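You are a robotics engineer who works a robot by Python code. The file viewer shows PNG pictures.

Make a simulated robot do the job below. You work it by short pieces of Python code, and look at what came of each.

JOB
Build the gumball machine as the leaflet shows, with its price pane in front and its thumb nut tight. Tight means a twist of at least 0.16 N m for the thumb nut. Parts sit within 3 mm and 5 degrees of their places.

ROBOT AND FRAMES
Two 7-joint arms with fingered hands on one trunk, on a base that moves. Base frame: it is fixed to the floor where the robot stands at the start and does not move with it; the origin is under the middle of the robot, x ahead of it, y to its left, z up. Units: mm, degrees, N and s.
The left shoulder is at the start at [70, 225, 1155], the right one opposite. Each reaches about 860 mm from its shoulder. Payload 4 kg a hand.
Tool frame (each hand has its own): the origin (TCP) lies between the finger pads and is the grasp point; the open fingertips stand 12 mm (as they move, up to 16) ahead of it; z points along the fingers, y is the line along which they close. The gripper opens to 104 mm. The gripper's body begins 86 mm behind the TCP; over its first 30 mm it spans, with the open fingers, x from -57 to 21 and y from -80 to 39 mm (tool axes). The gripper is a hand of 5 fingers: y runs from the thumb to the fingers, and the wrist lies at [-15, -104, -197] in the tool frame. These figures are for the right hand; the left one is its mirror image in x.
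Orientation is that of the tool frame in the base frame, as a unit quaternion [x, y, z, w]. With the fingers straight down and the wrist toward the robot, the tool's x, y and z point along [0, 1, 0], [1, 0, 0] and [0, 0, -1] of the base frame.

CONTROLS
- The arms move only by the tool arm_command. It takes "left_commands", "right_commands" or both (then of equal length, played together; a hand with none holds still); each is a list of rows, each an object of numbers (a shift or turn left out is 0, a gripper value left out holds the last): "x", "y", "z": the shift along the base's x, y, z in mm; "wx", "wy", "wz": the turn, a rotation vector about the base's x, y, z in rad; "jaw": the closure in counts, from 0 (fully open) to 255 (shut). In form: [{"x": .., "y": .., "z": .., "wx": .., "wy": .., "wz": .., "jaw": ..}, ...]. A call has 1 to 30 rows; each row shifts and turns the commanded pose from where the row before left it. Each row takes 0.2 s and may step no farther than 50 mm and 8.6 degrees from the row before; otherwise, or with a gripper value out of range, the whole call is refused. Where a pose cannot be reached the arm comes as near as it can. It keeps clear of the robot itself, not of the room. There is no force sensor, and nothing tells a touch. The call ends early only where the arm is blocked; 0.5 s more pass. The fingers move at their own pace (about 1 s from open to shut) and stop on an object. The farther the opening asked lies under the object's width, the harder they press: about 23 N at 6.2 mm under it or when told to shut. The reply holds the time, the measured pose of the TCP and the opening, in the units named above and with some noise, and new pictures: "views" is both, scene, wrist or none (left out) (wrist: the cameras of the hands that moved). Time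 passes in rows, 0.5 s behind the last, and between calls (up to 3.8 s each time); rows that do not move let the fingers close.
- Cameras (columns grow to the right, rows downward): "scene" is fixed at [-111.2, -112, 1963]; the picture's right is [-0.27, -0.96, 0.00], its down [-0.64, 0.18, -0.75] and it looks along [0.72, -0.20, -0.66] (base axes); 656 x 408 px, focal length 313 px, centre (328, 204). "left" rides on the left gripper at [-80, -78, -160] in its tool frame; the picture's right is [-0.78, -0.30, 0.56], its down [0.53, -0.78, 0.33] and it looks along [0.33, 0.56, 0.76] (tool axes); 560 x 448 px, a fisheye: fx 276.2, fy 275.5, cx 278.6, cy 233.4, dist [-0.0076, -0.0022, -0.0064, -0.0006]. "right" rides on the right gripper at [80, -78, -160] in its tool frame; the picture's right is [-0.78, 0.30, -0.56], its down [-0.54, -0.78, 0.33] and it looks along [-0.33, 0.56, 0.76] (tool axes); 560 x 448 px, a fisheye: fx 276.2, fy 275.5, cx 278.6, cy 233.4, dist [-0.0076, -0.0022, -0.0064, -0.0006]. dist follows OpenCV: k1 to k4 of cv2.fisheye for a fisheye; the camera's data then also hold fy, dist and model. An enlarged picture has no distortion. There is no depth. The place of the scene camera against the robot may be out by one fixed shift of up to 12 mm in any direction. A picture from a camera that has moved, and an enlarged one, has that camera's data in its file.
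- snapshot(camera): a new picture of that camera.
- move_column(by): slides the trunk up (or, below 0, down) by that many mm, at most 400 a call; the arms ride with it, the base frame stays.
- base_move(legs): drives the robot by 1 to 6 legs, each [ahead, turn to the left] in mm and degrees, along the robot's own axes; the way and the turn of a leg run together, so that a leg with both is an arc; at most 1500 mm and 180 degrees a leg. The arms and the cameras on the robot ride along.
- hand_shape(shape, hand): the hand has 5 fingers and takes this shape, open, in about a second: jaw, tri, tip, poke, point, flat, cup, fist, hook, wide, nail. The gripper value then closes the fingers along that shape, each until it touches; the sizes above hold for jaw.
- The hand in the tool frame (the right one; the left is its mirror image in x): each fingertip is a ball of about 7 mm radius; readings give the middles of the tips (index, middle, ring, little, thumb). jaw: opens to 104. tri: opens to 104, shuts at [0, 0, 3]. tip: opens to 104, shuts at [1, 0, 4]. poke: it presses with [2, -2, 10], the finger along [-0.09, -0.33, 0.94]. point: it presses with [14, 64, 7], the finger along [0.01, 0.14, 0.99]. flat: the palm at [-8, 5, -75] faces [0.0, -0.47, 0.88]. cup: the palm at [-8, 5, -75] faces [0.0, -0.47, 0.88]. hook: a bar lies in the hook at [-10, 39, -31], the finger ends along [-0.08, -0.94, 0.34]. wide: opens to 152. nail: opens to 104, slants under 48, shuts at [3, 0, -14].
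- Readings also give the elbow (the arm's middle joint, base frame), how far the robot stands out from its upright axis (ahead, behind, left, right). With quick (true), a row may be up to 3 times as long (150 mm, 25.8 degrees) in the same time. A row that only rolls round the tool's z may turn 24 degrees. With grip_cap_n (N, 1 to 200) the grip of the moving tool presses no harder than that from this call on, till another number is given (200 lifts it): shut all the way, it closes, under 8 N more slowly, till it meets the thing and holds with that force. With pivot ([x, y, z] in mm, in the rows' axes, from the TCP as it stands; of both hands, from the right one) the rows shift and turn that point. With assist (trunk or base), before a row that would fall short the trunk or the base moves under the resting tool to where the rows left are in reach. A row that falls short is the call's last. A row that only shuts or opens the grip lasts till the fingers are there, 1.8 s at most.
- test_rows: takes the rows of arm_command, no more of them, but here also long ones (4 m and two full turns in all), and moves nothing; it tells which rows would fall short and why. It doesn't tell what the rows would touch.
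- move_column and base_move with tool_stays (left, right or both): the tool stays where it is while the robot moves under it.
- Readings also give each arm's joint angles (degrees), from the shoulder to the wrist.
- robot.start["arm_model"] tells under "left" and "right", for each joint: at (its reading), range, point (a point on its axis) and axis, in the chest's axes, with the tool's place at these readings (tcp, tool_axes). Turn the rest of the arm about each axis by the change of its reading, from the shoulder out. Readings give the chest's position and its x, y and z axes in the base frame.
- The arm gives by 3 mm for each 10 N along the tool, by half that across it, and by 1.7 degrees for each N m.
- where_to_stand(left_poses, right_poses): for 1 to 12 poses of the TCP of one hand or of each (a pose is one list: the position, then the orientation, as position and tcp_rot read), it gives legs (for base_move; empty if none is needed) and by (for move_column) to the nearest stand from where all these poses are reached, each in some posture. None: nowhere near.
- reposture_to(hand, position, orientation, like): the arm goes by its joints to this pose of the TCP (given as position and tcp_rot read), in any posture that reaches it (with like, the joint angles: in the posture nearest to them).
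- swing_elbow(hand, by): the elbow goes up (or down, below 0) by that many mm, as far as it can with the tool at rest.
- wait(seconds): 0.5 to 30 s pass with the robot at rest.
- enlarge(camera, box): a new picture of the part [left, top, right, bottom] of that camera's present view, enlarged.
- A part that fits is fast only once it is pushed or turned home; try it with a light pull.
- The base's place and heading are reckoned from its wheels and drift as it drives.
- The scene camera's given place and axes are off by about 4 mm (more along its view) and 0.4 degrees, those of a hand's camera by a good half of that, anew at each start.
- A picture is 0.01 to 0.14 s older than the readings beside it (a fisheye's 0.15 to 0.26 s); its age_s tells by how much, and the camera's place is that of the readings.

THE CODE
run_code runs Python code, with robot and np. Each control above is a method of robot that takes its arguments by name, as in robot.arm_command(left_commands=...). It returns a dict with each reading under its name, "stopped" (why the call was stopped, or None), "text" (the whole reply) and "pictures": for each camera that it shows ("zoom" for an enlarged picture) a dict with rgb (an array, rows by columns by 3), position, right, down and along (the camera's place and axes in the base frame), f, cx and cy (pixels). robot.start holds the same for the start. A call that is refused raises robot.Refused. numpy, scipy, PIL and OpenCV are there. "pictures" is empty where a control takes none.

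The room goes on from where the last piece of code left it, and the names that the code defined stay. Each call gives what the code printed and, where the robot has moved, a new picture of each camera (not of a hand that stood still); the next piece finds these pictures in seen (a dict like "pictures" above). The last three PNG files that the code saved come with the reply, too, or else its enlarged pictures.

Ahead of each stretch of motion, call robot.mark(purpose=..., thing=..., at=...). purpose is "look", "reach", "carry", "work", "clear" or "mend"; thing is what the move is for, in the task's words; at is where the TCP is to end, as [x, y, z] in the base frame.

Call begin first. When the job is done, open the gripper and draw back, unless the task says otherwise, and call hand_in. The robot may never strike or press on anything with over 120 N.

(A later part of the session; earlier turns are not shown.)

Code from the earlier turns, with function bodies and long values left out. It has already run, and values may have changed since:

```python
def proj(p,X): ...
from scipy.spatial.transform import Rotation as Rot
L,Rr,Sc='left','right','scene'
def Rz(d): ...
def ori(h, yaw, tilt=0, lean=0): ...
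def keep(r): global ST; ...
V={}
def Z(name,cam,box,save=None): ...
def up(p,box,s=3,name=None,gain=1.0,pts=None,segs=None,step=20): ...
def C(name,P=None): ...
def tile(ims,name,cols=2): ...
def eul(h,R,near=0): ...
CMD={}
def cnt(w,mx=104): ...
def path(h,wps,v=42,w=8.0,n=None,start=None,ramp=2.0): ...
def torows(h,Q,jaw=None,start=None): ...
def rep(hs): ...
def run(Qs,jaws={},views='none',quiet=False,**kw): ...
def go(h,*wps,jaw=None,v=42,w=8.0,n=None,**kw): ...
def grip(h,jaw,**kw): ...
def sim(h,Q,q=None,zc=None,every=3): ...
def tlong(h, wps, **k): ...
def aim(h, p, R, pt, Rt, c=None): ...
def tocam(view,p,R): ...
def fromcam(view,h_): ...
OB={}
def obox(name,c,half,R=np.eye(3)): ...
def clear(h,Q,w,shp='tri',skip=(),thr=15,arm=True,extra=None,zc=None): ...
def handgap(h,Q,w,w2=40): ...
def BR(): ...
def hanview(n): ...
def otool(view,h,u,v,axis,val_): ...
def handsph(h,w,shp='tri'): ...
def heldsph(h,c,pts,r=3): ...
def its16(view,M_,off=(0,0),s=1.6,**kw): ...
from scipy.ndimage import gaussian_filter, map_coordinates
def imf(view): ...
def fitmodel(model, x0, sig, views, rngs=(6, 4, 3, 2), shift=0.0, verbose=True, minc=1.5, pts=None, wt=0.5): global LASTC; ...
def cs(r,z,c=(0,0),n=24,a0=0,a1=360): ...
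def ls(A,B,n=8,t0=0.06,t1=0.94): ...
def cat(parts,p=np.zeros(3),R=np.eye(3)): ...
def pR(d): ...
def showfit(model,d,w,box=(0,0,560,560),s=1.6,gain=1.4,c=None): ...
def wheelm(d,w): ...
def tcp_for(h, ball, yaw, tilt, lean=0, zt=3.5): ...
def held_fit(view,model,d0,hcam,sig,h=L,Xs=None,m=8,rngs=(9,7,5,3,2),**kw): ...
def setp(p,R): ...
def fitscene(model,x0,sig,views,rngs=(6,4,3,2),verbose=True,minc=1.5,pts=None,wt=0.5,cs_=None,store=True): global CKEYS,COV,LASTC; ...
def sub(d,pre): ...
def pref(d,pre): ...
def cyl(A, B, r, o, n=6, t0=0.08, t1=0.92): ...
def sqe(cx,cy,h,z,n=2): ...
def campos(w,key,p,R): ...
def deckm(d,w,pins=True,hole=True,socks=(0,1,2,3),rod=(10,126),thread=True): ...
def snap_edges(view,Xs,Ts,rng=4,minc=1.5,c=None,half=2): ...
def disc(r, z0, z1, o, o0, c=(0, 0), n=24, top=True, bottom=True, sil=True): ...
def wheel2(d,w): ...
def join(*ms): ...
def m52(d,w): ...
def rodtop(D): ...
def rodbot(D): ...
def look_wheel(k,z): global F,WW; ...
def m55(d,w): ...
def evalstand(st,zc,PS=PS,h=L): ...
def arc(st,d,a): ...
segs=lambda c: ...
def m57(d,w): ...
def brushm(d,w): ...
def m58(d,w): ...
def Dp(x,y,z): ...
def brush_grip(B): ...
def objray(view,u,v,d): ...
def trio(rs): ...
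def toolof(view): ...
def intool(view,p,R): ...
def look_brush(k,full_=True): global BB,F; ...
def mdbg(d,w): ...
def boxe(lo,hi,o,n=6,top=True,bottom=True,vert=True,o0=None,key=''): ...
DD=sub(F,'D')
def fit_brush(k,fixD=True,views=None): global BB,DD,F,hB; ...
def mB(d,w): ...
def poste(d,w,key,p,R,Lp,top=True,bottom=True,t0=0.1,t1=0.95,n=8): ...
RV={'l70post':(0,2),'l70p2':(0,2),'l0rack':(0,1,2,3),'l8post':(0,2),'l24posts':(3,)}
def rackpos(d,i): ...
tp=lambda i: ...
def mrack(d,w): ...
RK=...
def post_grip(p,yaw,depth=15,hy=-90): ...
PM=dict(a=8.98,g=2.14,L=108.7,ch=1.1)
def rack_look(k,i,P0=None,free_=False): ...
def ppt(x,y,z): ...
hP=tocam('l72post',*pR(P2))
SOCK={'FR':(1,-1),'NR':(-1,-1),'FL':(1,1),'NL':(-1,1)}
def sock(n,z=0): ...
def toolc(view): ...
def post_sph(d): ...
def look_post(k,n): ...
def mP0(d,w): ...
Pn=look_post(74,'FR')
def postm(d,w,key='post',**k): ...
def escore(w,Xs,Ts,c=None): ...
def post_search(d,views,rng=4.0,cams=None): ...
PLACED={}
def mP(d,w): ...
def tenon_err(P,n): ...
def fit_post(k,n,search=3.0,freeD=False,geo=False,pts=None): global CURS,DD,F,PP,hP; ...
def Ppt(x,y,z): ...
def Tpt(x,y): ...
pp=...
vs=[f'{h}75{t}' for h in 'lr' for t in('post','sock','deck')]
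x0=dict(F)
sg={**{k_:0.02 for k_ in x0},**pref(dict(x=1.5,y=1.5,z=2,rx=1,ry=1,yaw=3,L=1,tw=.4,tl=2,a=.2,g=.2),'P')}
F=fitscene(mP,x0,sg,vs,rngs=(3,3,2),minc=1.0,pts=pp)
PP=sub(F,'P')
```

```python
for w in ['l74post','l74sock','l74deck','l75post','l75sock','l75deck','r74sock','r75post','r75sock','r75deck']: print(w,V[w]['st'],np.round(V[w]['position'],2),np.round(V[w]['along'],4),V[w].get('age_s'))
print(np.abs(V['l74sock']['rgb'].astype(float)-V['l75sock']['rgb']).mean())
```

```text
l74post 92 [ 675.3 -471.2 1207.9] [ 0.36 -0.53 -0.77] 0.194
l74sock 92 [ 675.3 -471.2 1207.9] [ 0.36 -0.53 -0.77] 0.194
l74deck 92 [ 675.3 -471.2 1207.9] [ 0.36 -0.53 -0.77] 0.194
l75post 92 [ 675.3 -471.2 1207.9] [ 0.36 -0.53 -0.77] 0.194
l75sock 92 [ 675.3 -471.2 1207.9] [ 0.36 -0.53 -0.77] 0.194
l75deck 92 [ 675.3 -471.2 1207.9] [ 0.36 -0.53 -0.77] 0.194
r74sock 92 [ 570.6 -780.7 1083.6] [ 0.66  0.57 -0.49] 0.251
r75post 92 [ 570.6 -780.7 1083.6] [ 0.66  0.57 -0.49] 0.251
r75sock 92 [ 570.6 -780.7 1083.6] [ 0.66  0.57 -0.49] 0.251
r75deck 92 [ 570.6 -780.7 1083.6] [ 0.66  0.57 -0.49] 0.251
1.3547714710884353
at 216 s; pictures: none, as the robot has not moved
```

```python
PM.update(a=9.0,g=2.18,L=109.0,tw=4.92,tl=11.6)
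def post_aim(P,n,z,dxy=(0,0)):
    p,R=pR(P); return aim(L,p,R,sock(n,P['L']+P['tl']+z)+[dxy[0],dxy[1],0],Rz(DD['yaw']))
hP=tocam('l75post',*pR(PP)); tgt=post_aim(PP,'FR',7); print(tgt.round(2))
go(L,tgt,n=4)
e=fit_post(76,'FR',search=2.1,freeD=True,geo=True)
```

```text
[ 755.28 -543.13 1037.23  -86.16    4.3     1.73]
left at [ 756.7 -543.3 1037.6  -86.1    4.3    1.9] err [ 1.4 -0.2  0.4  0.   0.   0.2] w 3.9 q [ 102.   23. -105.  102.  101.  -39.    4.] elb [ 760. -126. 1291.] zc 1230.5
search [2253.4    0.9    0. ]
Pa=8.94±0.04 Pg=2.19±0.07 PL=108.63±0.50 Ptw=4.92±0.11 Ptl=11.66±0.30 Px=755.58±0.26 Py=-544.33±0.29 Pz=1049.59±0.49 Prx=1.62±0.15 Pry=0.54±0.12 Pyaw=4.97±0.33
  cams {'st93left': [0.03, 0.0, -0.3, -0.0, -0.08, -0.0], 'st93right': [0.16, -0.02, 0.07, 0.03, -0.07, 0.05]} n [47, 58, 68, 53, 53, 91] med 0.18 pts 
tenon tip - socket [-2.52  1.65  9.15] tilt 1.62 0.54 yaw -0.65
at 218 s; pictures: scene, left, a.png
```

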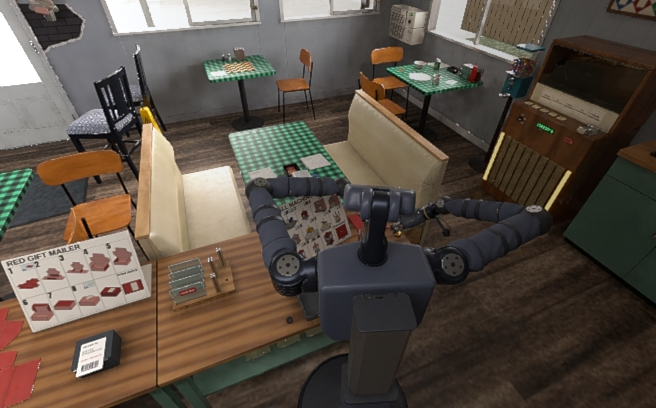

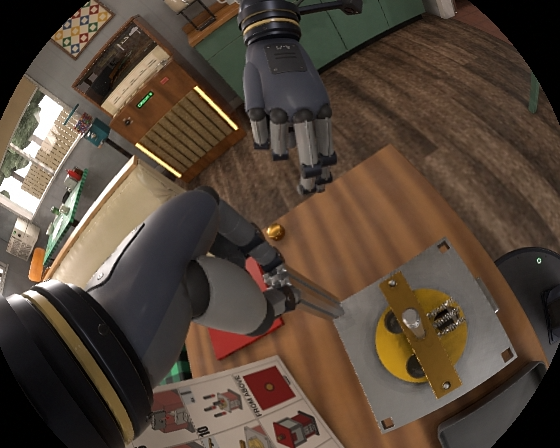

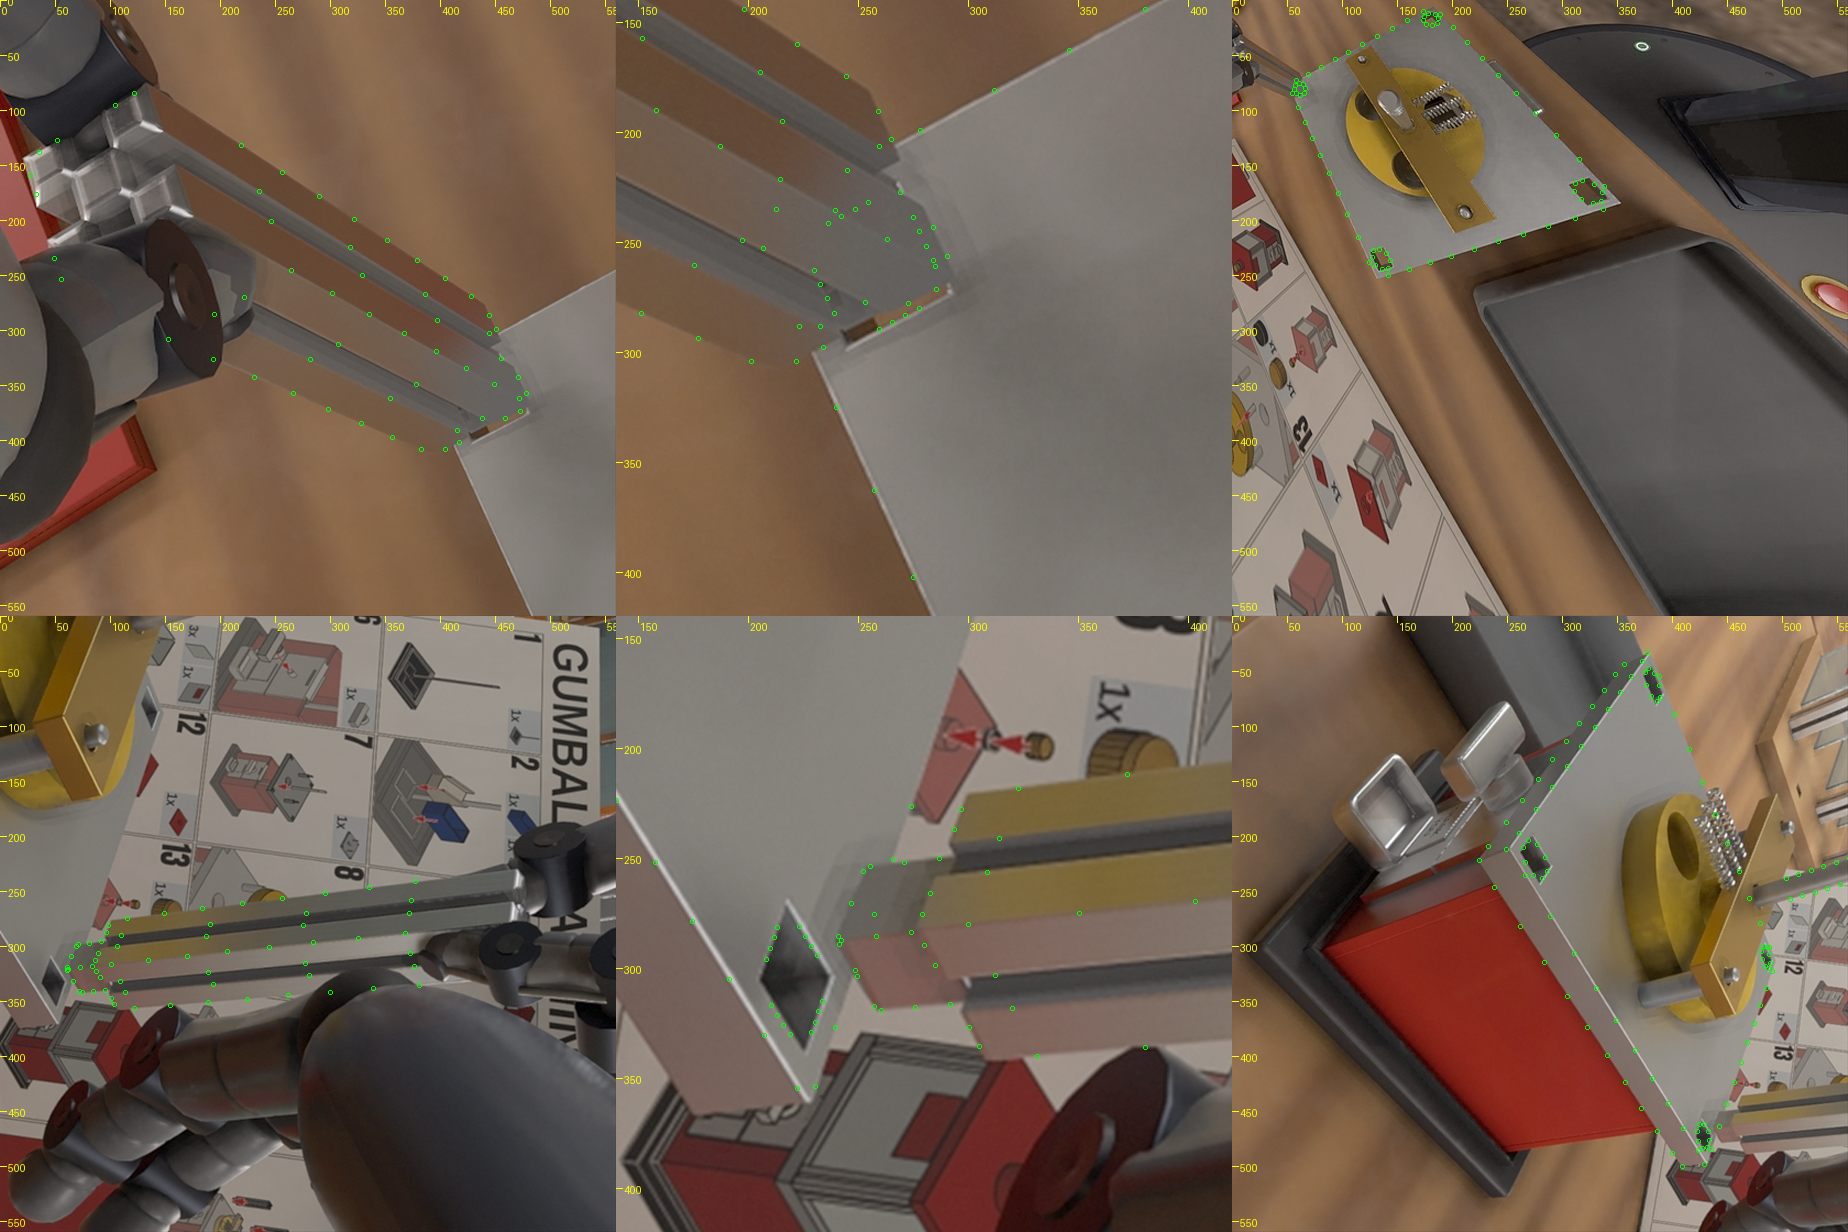

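```python
PM.update(a=8.96,g=2.18,L=108.8,tw=4.92,tl=11.6)
tgt=post_aim(PP,'FR',2.2); print(tgt.round(2))
go(L,tgt,n=3)
e=fit_post(77,'FR',search=1.2)
```

```text
[ 756.69 -541.62 1030.29  -85.53    3.87    3.38]
left at [ 758.1 -543.  1030.8  -85.4    3.9    3.5] err [ 1.4 -1.4  0.5  0.1  0.1  0.1] w 3.9 q [ 102.   24. -106.  103.   98.  -36.    6.] elb [ 761. -124. 1290.] zc 1230.5
search [2347.6    0.     0. ]
Px=757.27±0.25 Py=-542.39±0.29 Pz=1044.09±0.22 Prx=0.28±0.14 Pry=0.26±0.12 Pyaw=5.79±0.34
  cams {'st94left': [-0.59, -0.9, -0.67, -0.19, 0.02, 0.05], 'st94right': [0.1, 0.05, 0.17, 0.06, -0.02, 0.03]} n [47, 57, 67, 52, 50, 90] med 0.34 pts 
tenon tip - socket [-0.23  0.76  3.5 ] tilt 0.28 0.26 yaw 0.17
at 218 s; pictures: scene, left, a.png
```

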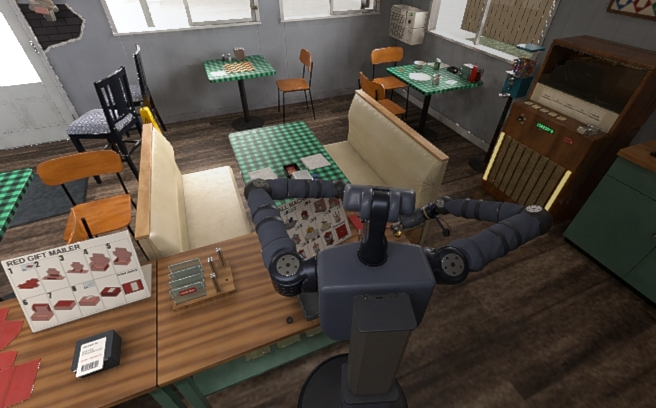

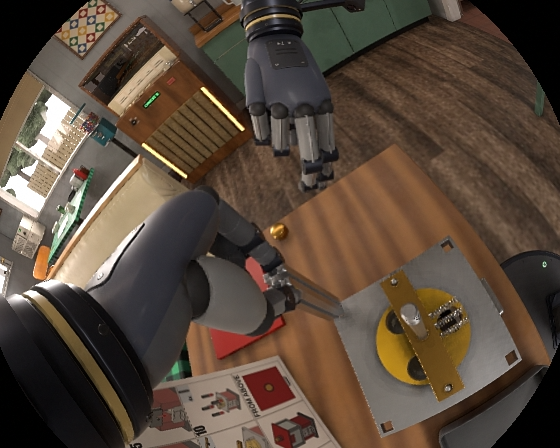

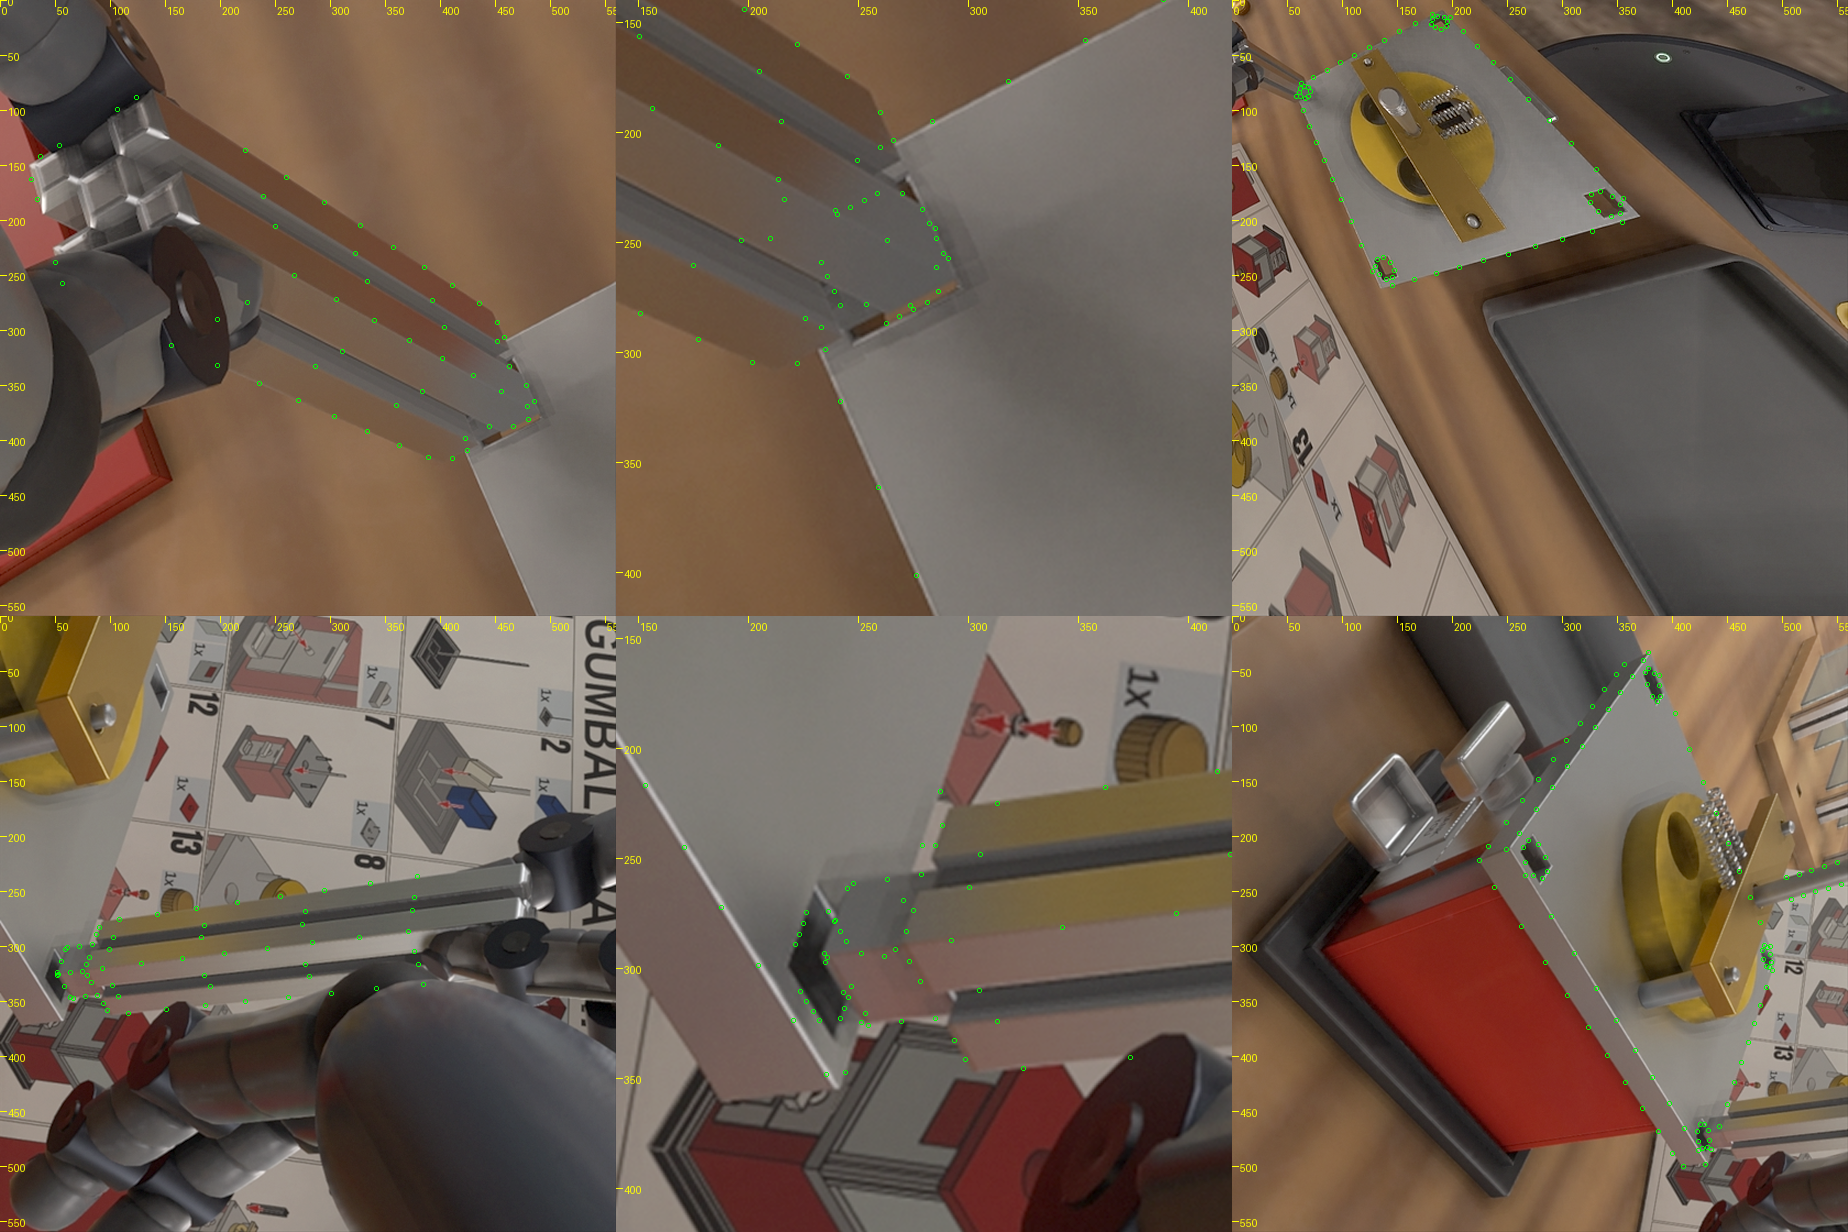

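```python
def fine(h,tgt,n=3,**k):
    Q=path(h,[tgt],n=n); return run({h:np.vstack([Q,Q[-1:]])},**k)
def enter(h,tgt,dz,v=3.0,**k):
    Q=np.vstack([[tgt],path(h,[tgt-[0,0,dz,0,0,0]],v=v,start=tgt,ramp=1)]); return run({h:np.vstack([Q,Q[-1:]])},**k)
tgt=post_aim(PP,'FR',2.5,dxy=(-0.1,0.15)); print(tgt.round(2))
enter(L,tgt,6.5)
e=fit_post(78,'FR',search=1.2)
```

```text
[ 756.26 -541.6  1029.29  -85.71    3.62    3.68]
left at [ 756.6 -542.  1023.   -85.5    3.5    4.1] err [ 0.3 -0.4  0.2  0.2 -0.1  0.4] w 3.9 q [ 101.   24. -106.  104.   96.  -35.    7.] elb [ 761. -121. 1284.] zc 1230.5
search [2440.8    0.3    0. ]
Px=756.97±0.25 Py=-542.49±0.26 Pz=1036.47±0.21 Prx=-0.10±0.13 Pry=-0.01±0.12 Pyaw=5.08±0.33
  cams {'st95left': [-0.33, -0.36, -0.73, -0.01, -0.0, 0.02], 'st95right': [0.11, 0.1, 0.3, 0.05, -0.0, -0.02]} n [46, 51, 67, 53, 56, 80] med 0.26 pts 
tenon tip - socket [ 0.05 -0.14 -4.12] tilt -0.1 -0.01 yaw -0.54
at 219 s; pictures: scene, left, a.png
```

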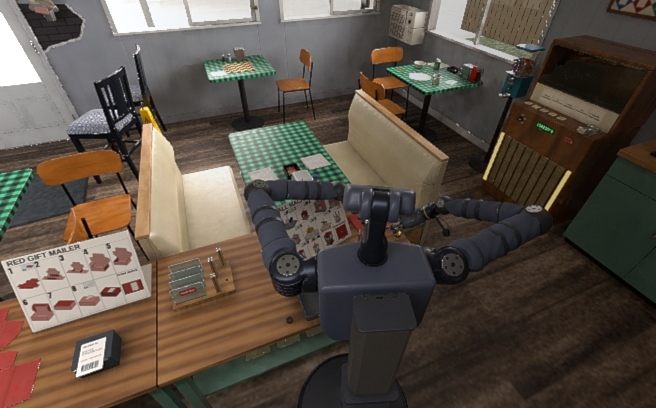

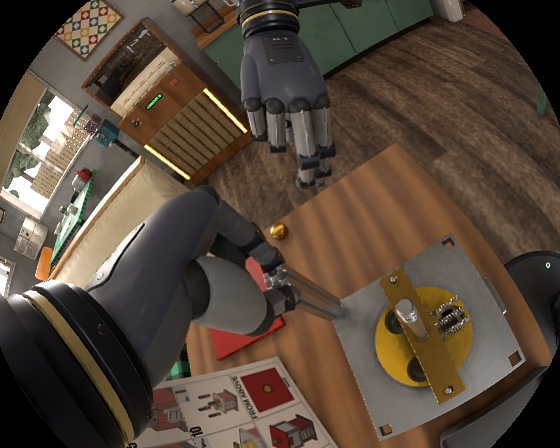

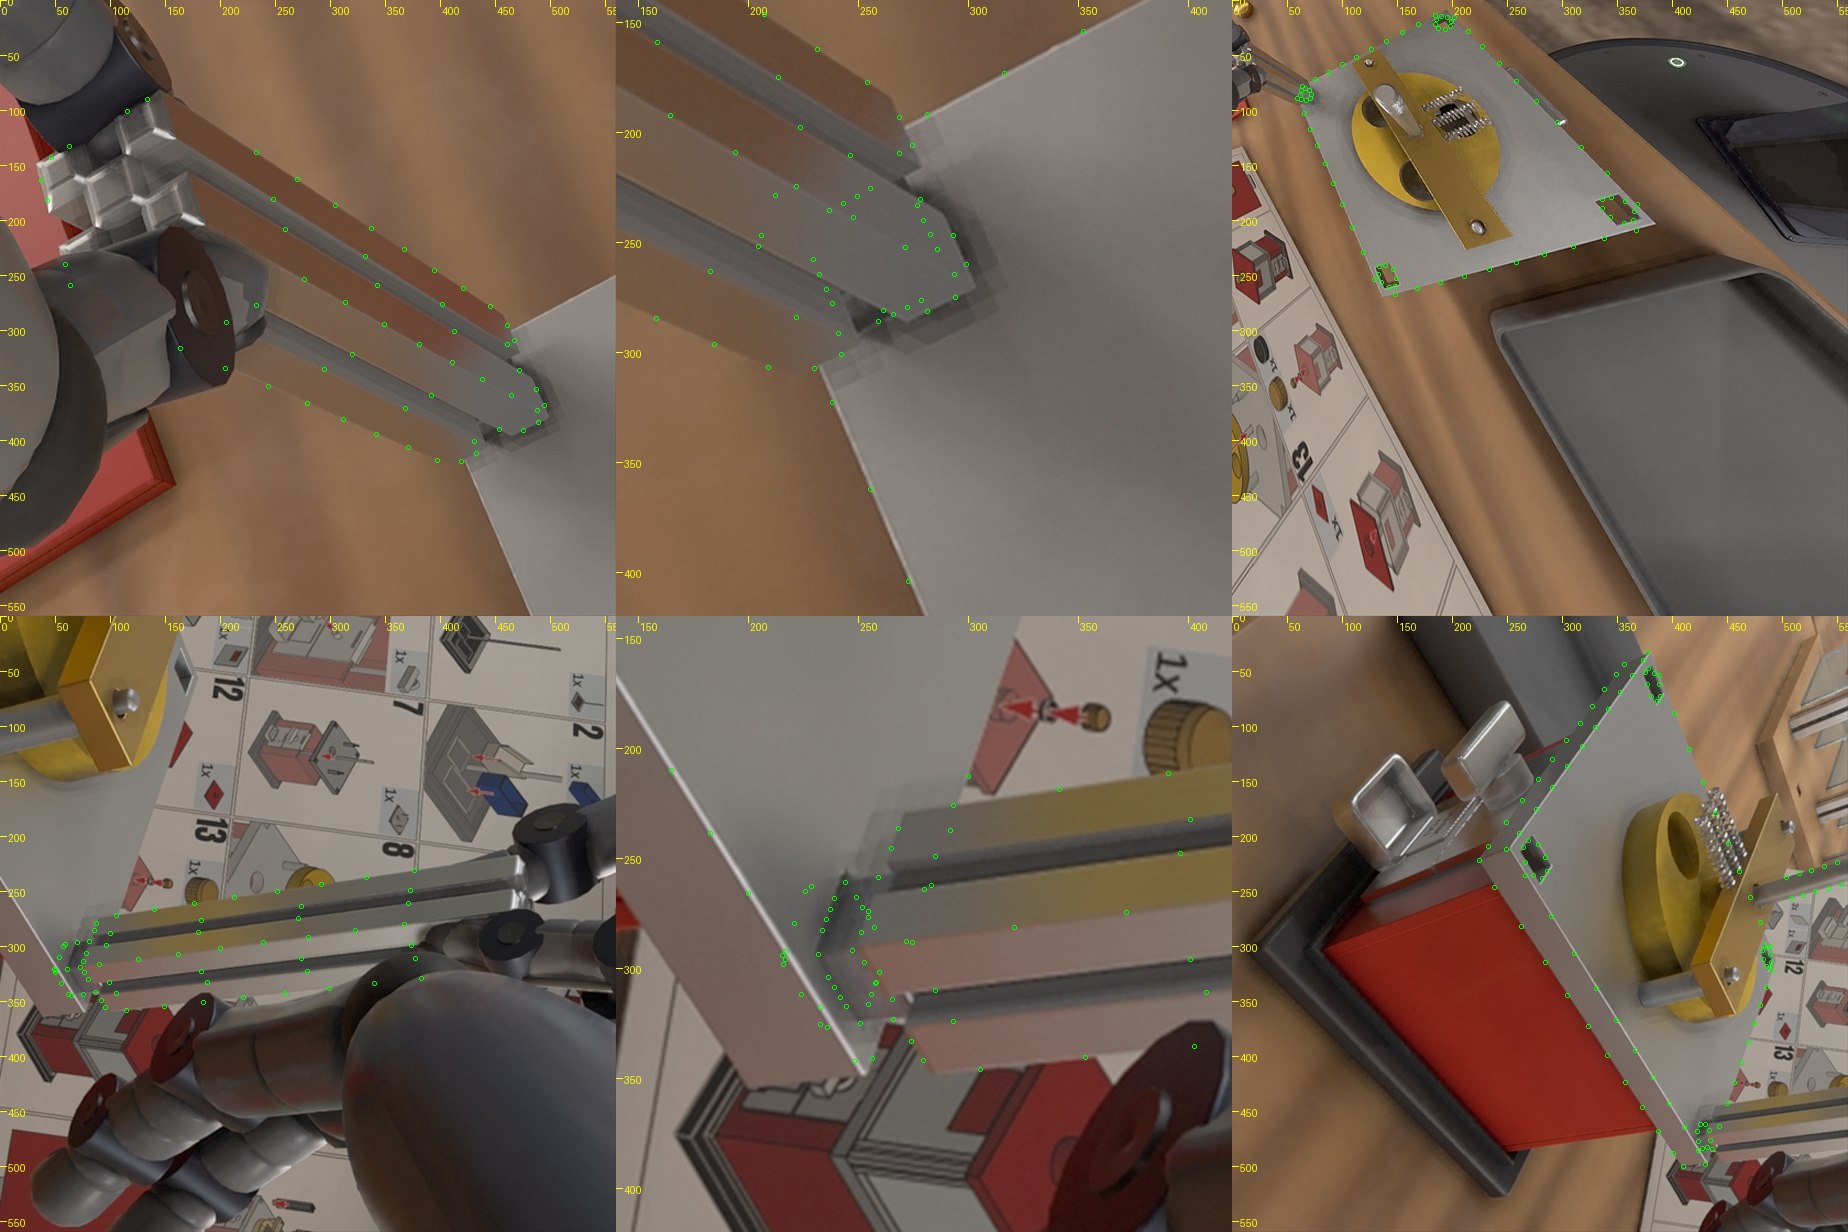

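```python
fine(L,CMD[L]+[0,0,-9.8,0.4,0,0],n=4)
e=fit_post(79,'FR',search=0.9)
```

```text
left at [ 757.7 -542.6 1017.5  -85.4    3.5    4.3] err [ 1.4 -1.   4.5 -0.1 -0.1  0.7] w 3.9 q [ 100.   24. -108.  104.   95.  -33.    7.] elb [ 763. -123. 1287.] zc 1234.3
search [2290.4   -0.3   -0.6]
Px=756.51±0.26 Py=-542.45±0.29 Pz=1029.75±0.26 Prx=-0.25±0.15 Pry=-0.32±0.13 Pyaw=4.82±0.36
  cams {'st96left': [0.14, 0.15, 0.43, 0.0, 0.0, 0.0], 'st96right': [0.22, 0.24, -0.11, 0.09, -0.05, 0.06]} n [44, 51, 64, 41, 42, 89] med 0.25 pts 
tenon tip - socket [  0.24  -0.4  -10.84] tilt -0.25 -0.32 yaw -0.8
at 221 s; pictures: scene, left, a.png
```

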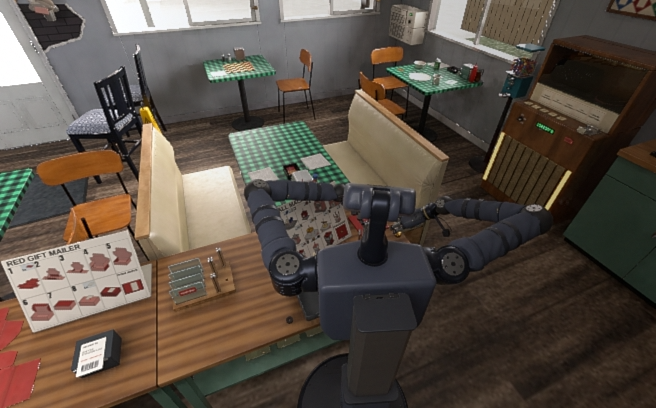

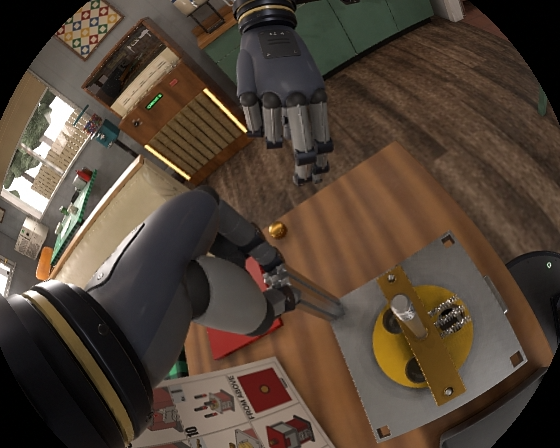

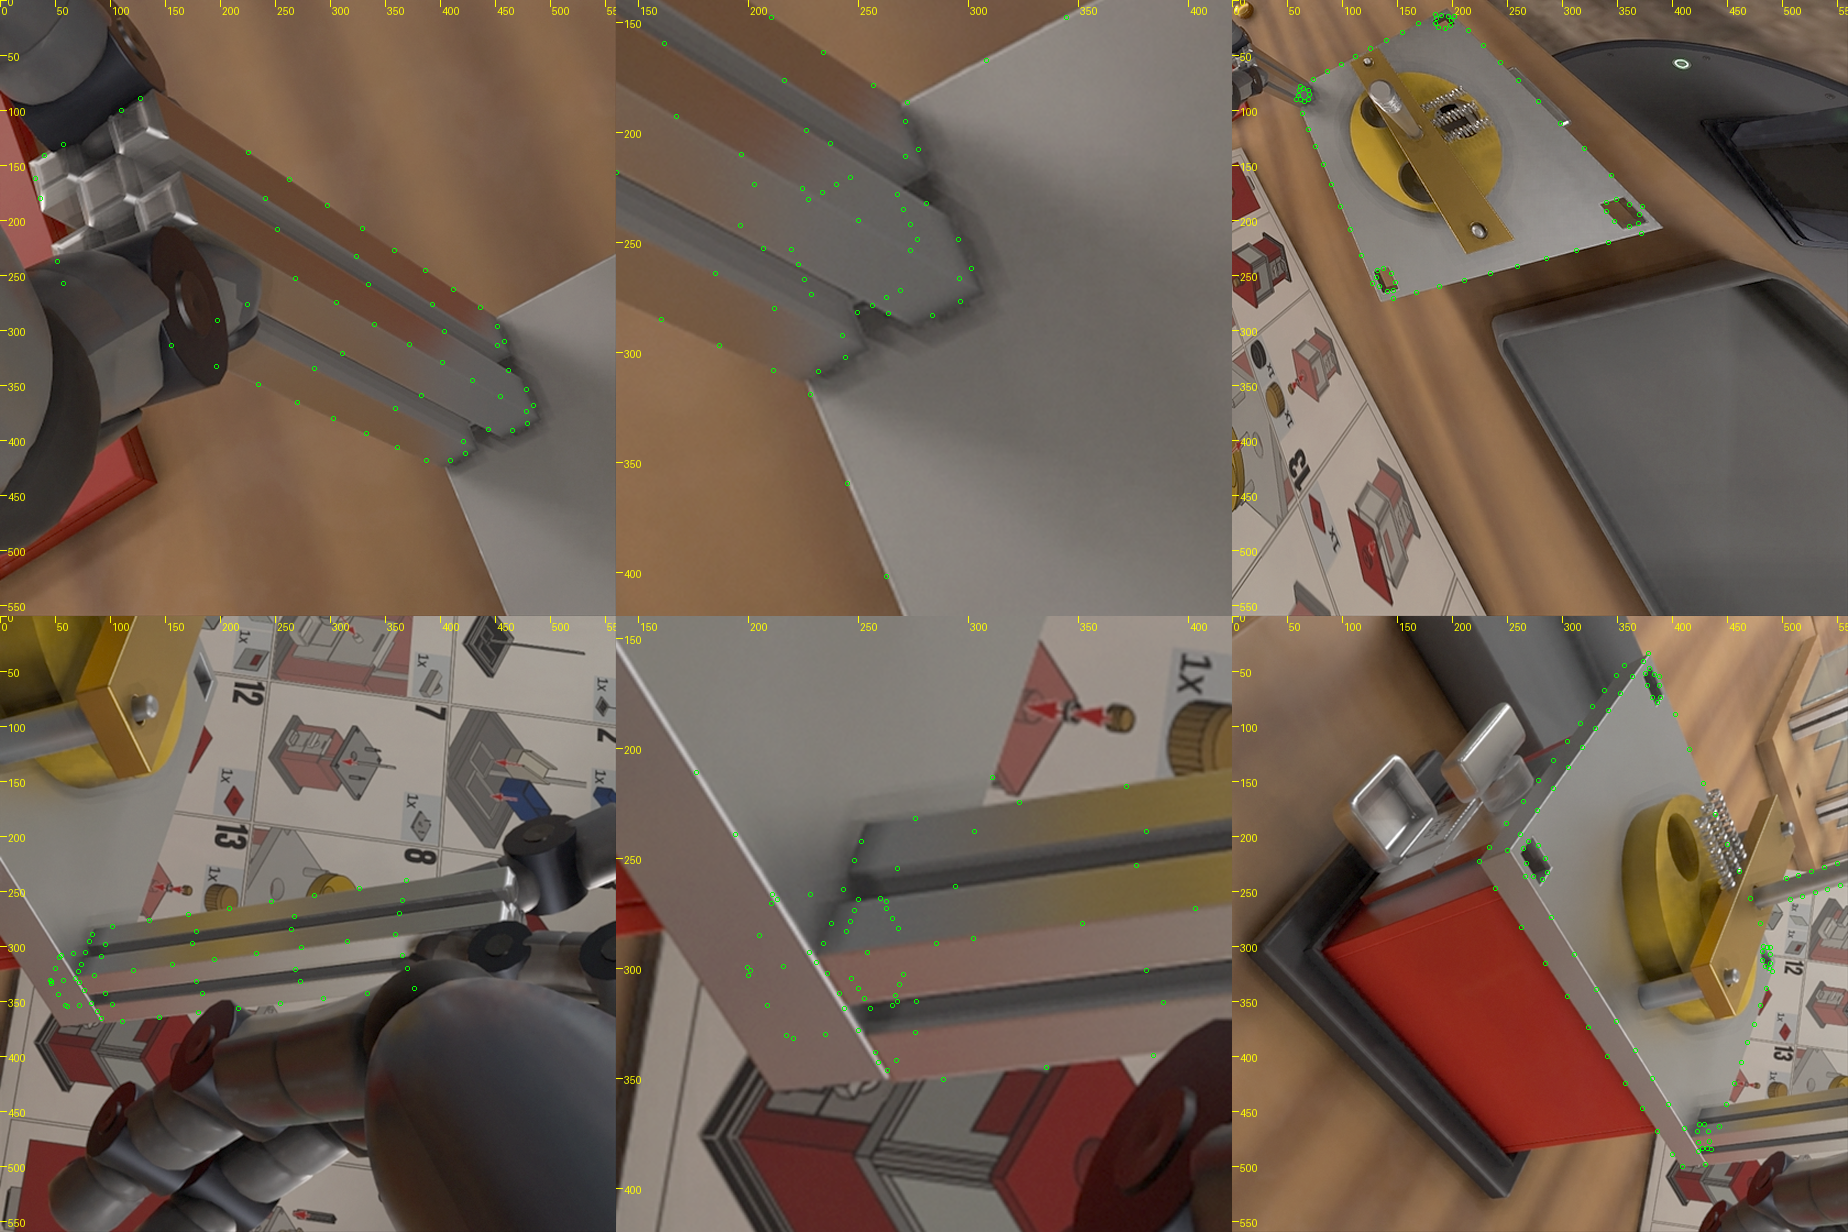

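```python
PLACED['FR']=dict(PP); obox('pFR',sock('FR',54.5),(9,9,54.5),Rz(DD['yaw'])); OB.pop('post2',None)
hP0=hP; IN0=intool('l79post',*pR(PP))
RV['l71rack']=(0,1); 
R3=fitscene(mrack,dict(RK,z=909.57),{**{k:0.03 for k in RK},**dict(x0=3,y0=3,x1=3,y1=3,w0=1,w1=1)},['l71rack'],rngs=(8,6,4,3,2),cs_=(0.01,0.01),store=False,minc=1.0)
showfit(mrack,R3,'l71rack').save('b.png')
CORR=np.array([-0.8,-0.75,0.5])
def post_grip(p,yaw,depth=15): return np.r_[np.array(p)-[0,0,depth-3.3],yaw-90,0,0]
GP=post_grip(rackpos(R3,0)+CORR,6.3); print(GP.round(1))
c0=CMD[L].copy()
wp=[c0+[0,0,36,0,0,0],(770,-440,1066,-84.5,2,2),(780,-290,1055,-84,1,1),(775,-60,1005,-83.7,0,0),GP+[1,-14,52,0,0,0],GP+[0,0,22,0,0,0]]
Q=path(L,wp,v=44,ramp=3); Q2=path(L,[GP],start=Q[-1],v=9); Qa=path(L,wp+[GP],v=44,ramp=4); clear(L,Qa,32,shp='tip',thr=25); print(tlong(L,wp+[GP])); print(np.linalg.norm(np.diff(Qa[:,:3],axis=0),axis=1).round(0))
```

```text
x0=758.08±0.34 y0=114.92±0.27 x1=844.94±0.38 y1=124.16±0.18 w0=0.39±0.75 w1=-0.33±0.79
  cams {'st87left': [-0.0, -0.0, -0.0, -0.0, -0.0, 0.0]} n [96] med 0.27 pts 
[757.3 114.2 898.4 -83.7   0.    0. ]
clear: fing/pFR 6@0, fing/post0 7@19, thumb/post0 7@19, thumb/pFR 8@0, thumb/panes 16@20, curl/post0 17@20, curl/pFR 17@0
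20 rows: every row is in reach
[17. 24. 39. 44. 44. 44. 44. 44. 44. 44. 44. 44. 44. 44. 44. 44. 38. 27. 17.  6.]
at 221 s; pictures: scene, b.png
```

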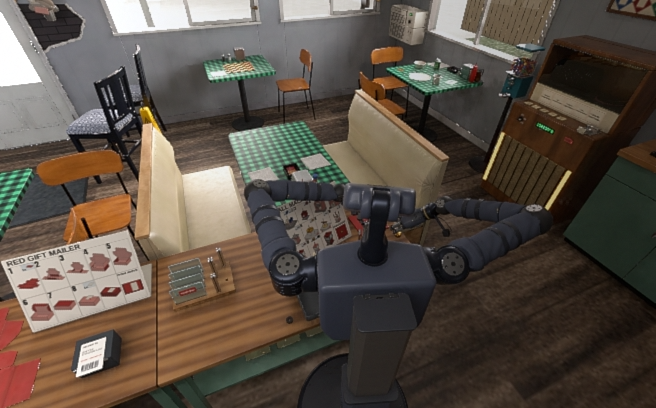

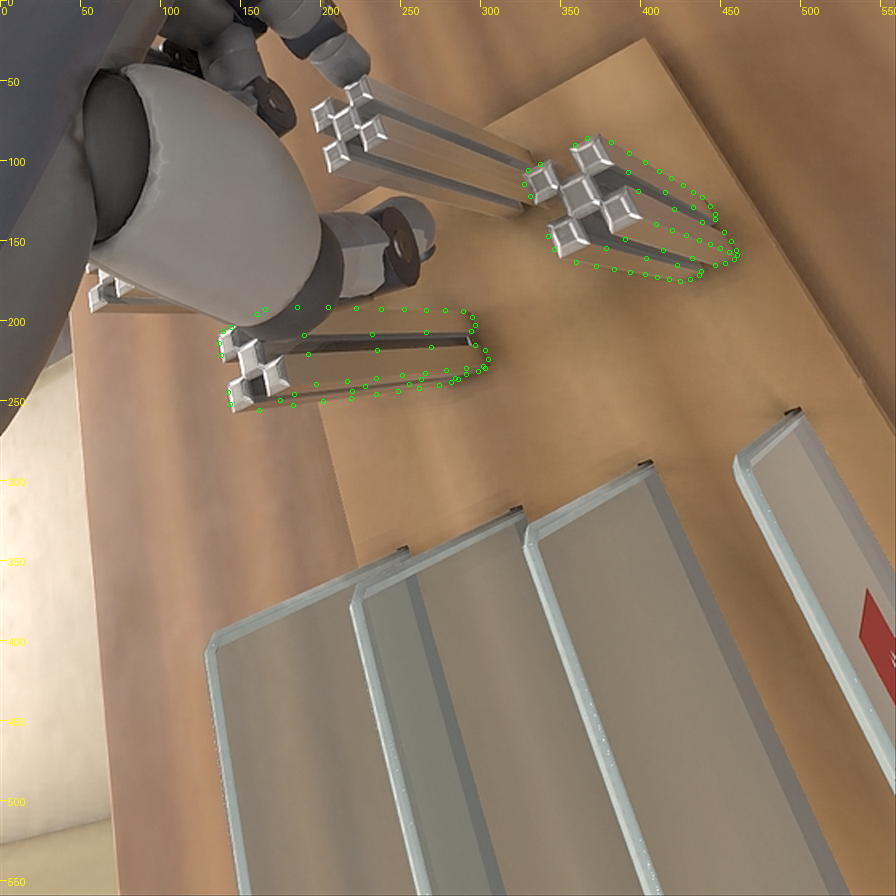

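```python
def vpath(h,wps,v=44,w=7.5,a=6.0,b=3.5,ka=0.5,kb=0.42,start=None):
    Q=np.vstack([[CMD[h] if start is None else start],path(h,wps,v=0.5,w=0.5*w/v,start=start,ramp=0.01)])
    Rs=Rot.from_matrix(np.array([ori(h,*q[3:]) for q in Q])); d=np.maximum(np.linalg.norm(np.diff(Q[:,:3],axis=0),axis=1),np.degrees((Rs[1:]*Rs[:-1].inv()).magnitude())*v/w)+1e-9
    s=np.r_[0,np.cumsum(d)]; sm=(s[1:]+s[:-1])/2; vel=np.minimum(v,np.minimum(a+ka*sm,b+kb*(s[-1]-sm))); t=np.r_[0,np.cumsum(d/vel)]; N=int(np.ceil(t[-1]))
    tt=np.linspace(0,t[-1],N+1)[1:]; return np.stack([np.interp(tt,t,Q[:,k]) for k in range(6)],1)
def trows(h,Q):
    if len(Q)>30: Q=Q[np.unique(np.linspace(0,len(Q)-1,30).round().astype(int))]
    t=robot.test_rows(**{h+'_commands':torows(h,Q)})['text'].split('\n')[0][:300]; print(len(Q),t); return 'every row' in t
def hold(Q,n=1): return np.vstack([Q]+[Q[-1:]]*n)
def release(thing,w=33,up_=2.5,h=L):
    robot.mark(purpose='clear',thing=thing,at=(CMD[h][:3]+[0,0,36]).tolist())
    c=CMD[h]+[0,0,up_,0,0,0]; run({h:np.array([c,c])},{h:cnt(w,102)})
Q=vpath(L,wp+[GP],start=c0+[0,0,2.5,0,0,0]); print(np.linalg.norm(np.diff(Q[:,:3],axis=0),axis=1).round(0))
if trows(L,Q):
    release('first post')
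    robot.mark(purpose='reach',thing='second post',at=GP[:3].tolist())
    run({L:hold(Q)})
    RK['x0'],RK['y0'],RK['x1'],RK['y1']=R3['x0'],R3['y0'],R3['x1'],R3['y1']
    PM0=dict(PM,tl=0)
    P1=rack_look(80,0); Z('r80deck',Rr,(130,50,350,270),'b.png')
```

```text
[12. 18. 32. 42. 43. 43. 43. 43. 43. 43. 43. 43. 43. 43. 43. 43. 42. 32. 21. 14.  9.  6.  4.]
24 every row is in reach
left at [ 757.4 -543.3 1016.7  -85.5    3.7    3.9] err [ 1.1 -1.7  1.2 -0.2  0.1  0.2] w 17.2 q [ 100.   23. -108.  104.   95.  -34.    7.] elb [ 761. -123. 1284.] zc 1233.5
left at [758.9 113.2 898.5 -83.7  -0.1   0.3] err [ 1.6 -1.   0.1  0.  -0.1  0.3] w 34.0 q [  96.   98. -119.   78.  134.  -72. -106.] elb [ 481.  161. 1217.] zc 1230.5
x=757.10±0.47 y=114.43±0.38 z=909.57±0.74 yaw=6.32±0.53 rx=-0.11±0.16 ry=-0.06±0.19
  cams {'st98left': [-0.0, -0.0, -0.0, 0.0, 0.0, -0.0]} n [45] med 0.25 pts 
in tool: grip point [-1.48 -0.51  4.16] axis [-0.  0. -1.] x [ 1. -0. -0.] tips [-0.4, 24.4, 4.4] [0.1, -24.8, 3.6]
at 227 s; pictures: scene, left, a.png, b.png
```

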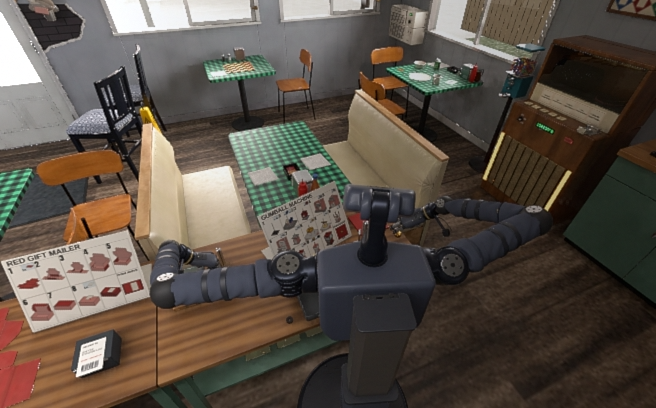

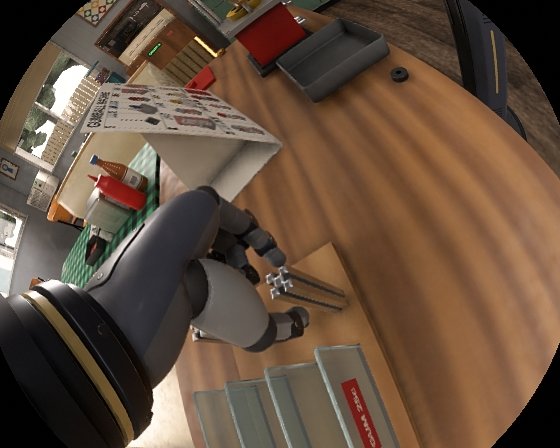

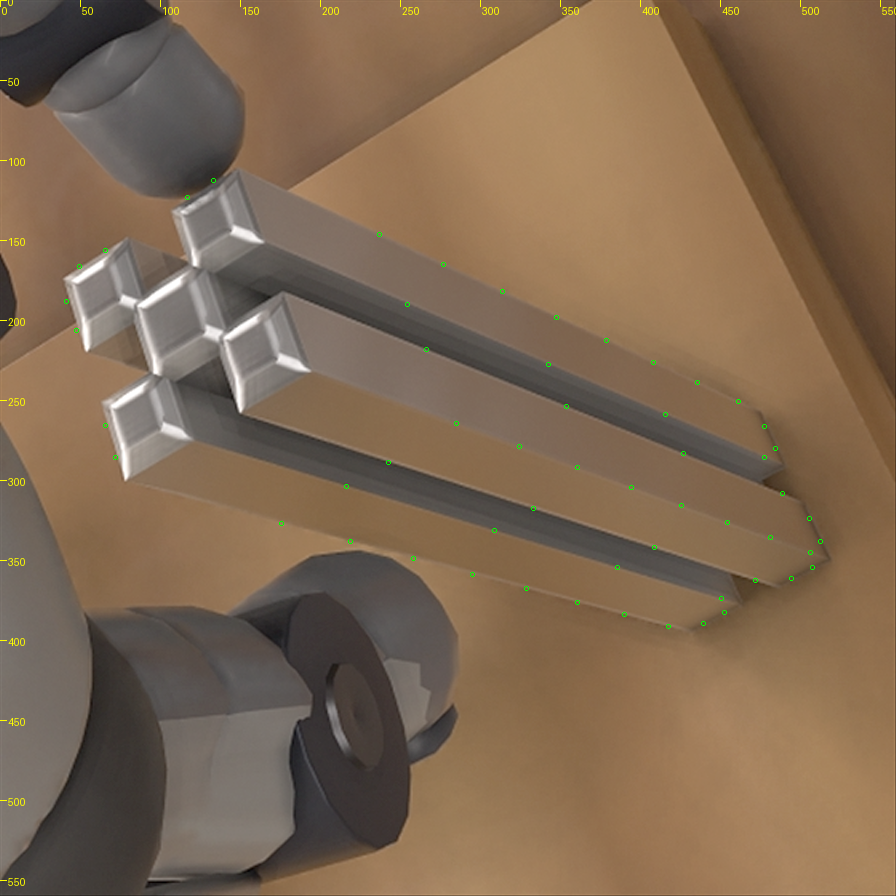

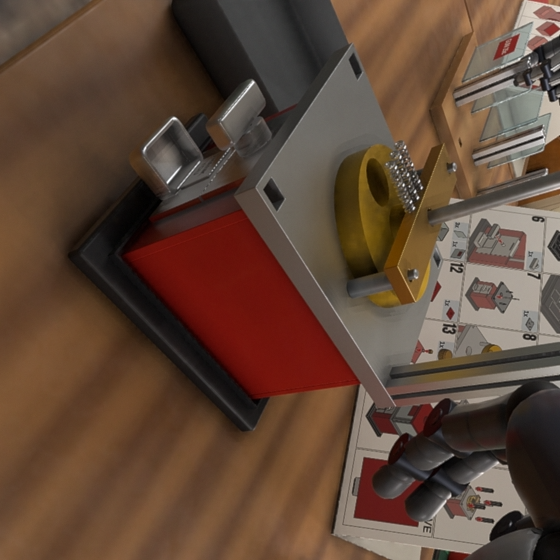

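```python
def release(thing,w=33,up_=2.5,h=L):
    robot.mark(purpose='clear',thing=thing,at=(CMD[h][:3]+[0,0,36]).tolist())
    r=keep(robot.arm_command(**{h+'_commands':([{'z':up_}] if up_ else [])+[{'jaw':cnt(w,102)}]},views='none')); CMD[h]=CMD[h]+[0,0,up_,0,0,0]; rep([h]); print(r['stopped'] or '')
def pinch(h,d,jaw=255,**kw):
    r=keep(robot.arm_command(**{h+'_commands':([dict(zip('xyz',map(float,d)))] if np.abs(d).max()>0.45 else [])+[{'jaw':float(jaw)}]},views='none',**kw))
    if np.abs(d).max()>0.45: CMD[h]=CMD[h]+np.r_[d,0,0,0]
    rep([h]); print('tips',r[h+'_fingertips'],r['stopped'] or '')
def above_from(inh,pt,Rt,near=-84):
    # hand pose that puts a thing held as inh (pose in the tool frame) at (pt,Rt)
    R=Rt@inh[1].T; return np.r_[pt-R@inh[0],eul(L,R,near)]
Z('l80pane',L,(185,300,425,448))
OB.pop('post0',None)
ABOVE=above_from(IN0,sock('NR',108.8+11.6+12),Rz(DD['yaw'])); print(ABOVE.round(1))
c0=CMD[L]+[-1.3,0.3,0,0,0,0]
wp=[c0+[0,0,24,0,0,0],(756,70,985,-83.7,0,0),(752,-110,1050,-84,1,1),(700,-290,1066,-84.5,2,2),(628,-420,1066,-85,3,3),(622,-510,1060,-85,3.5,3.5),ABOVE]
Q=vpath(L,wp,start=c0,a=5,b=6); hs=[np.r_[IN0[0]+IN0[1]@[0,0,-z],12] for z in range(30,116,12)]
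clear(L,Q[3:],5,shp='tip',thr=40,extra=hs); handgap(L,Q,10); ok=trows(L,np.vstack([Q,ABOVE-[0,0,26,0,0,0]])); sim(L,Q)
```

```text
[ 625.8 -555.2 1040.8  -84.6    3.9    4. ]
clear: held/deck 6@19, held/springs 11@15, held/bodyR 21@19, held/bodyFR 21@19, held/wheel 25@14, held/brush 27@13, curl/rod 28@15, held/plates 32@18, held/pinL 34@13
gap to other hand [79. 22.]
24 every row is in reach
0 [756. 114. 905. -84.   0.   0.] [  96.   99. -118.   79.  132.  -73. -105.] 0.1 0.0 [ 477.  162. 1218.]
3 [756.  99. 958. -84.   0.   0.] [  98.  103. -109.   85.  127.  -79.  -95.] 0.0 0.0 [ 458.  164. 1216.]
6 [ 755.  -10. 1025.  -84.    0.    0.] [ 101.  103. -100.  106.  123.  -78.  -71.] 0.0 0.0 [ 456.  164. 1217.]
9 [ 749. -138. 1054.  -84.    1.    1.] [102.  94. -98. 121. 120. -68. -48.] 0.0 0.0 [ 508.  157. 1228.]
12 [ 711. -262. 1065.  -84.    2.    2.] [102.  79. -97. 134. 110. -56. -20.] 0.0 0.0 [ 585.  129. 1246.]
15 [ 645. -376. 1066.  -85.    3.    3.] [104.  57. -98. 142.  89. -47.  18.] 0.0 0.0 [ 683.   49. 1276.]
18 [ 622. -498. 1061.  -85.    3.    3.] [102.  29. -97. 132.  74. -47.  42.] 0.0 0.0 [ 752.  -94. 1292.]
21 [ 625. -549. 1044.  -85.    4.    4.] [ 99.  20. -98. 124.  70. -46.  45.] 0.2 0.0 [ 762. -146. 1279.]
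22 [ 626. -555. 1041.  -85.    4.    4.] [ 99.  19. -98. 123.  69. -46.  45.] 0.1 0.0 [ 762. -153. 1277.]
at 227 s; pictures: scene, 655_zoom.png
```

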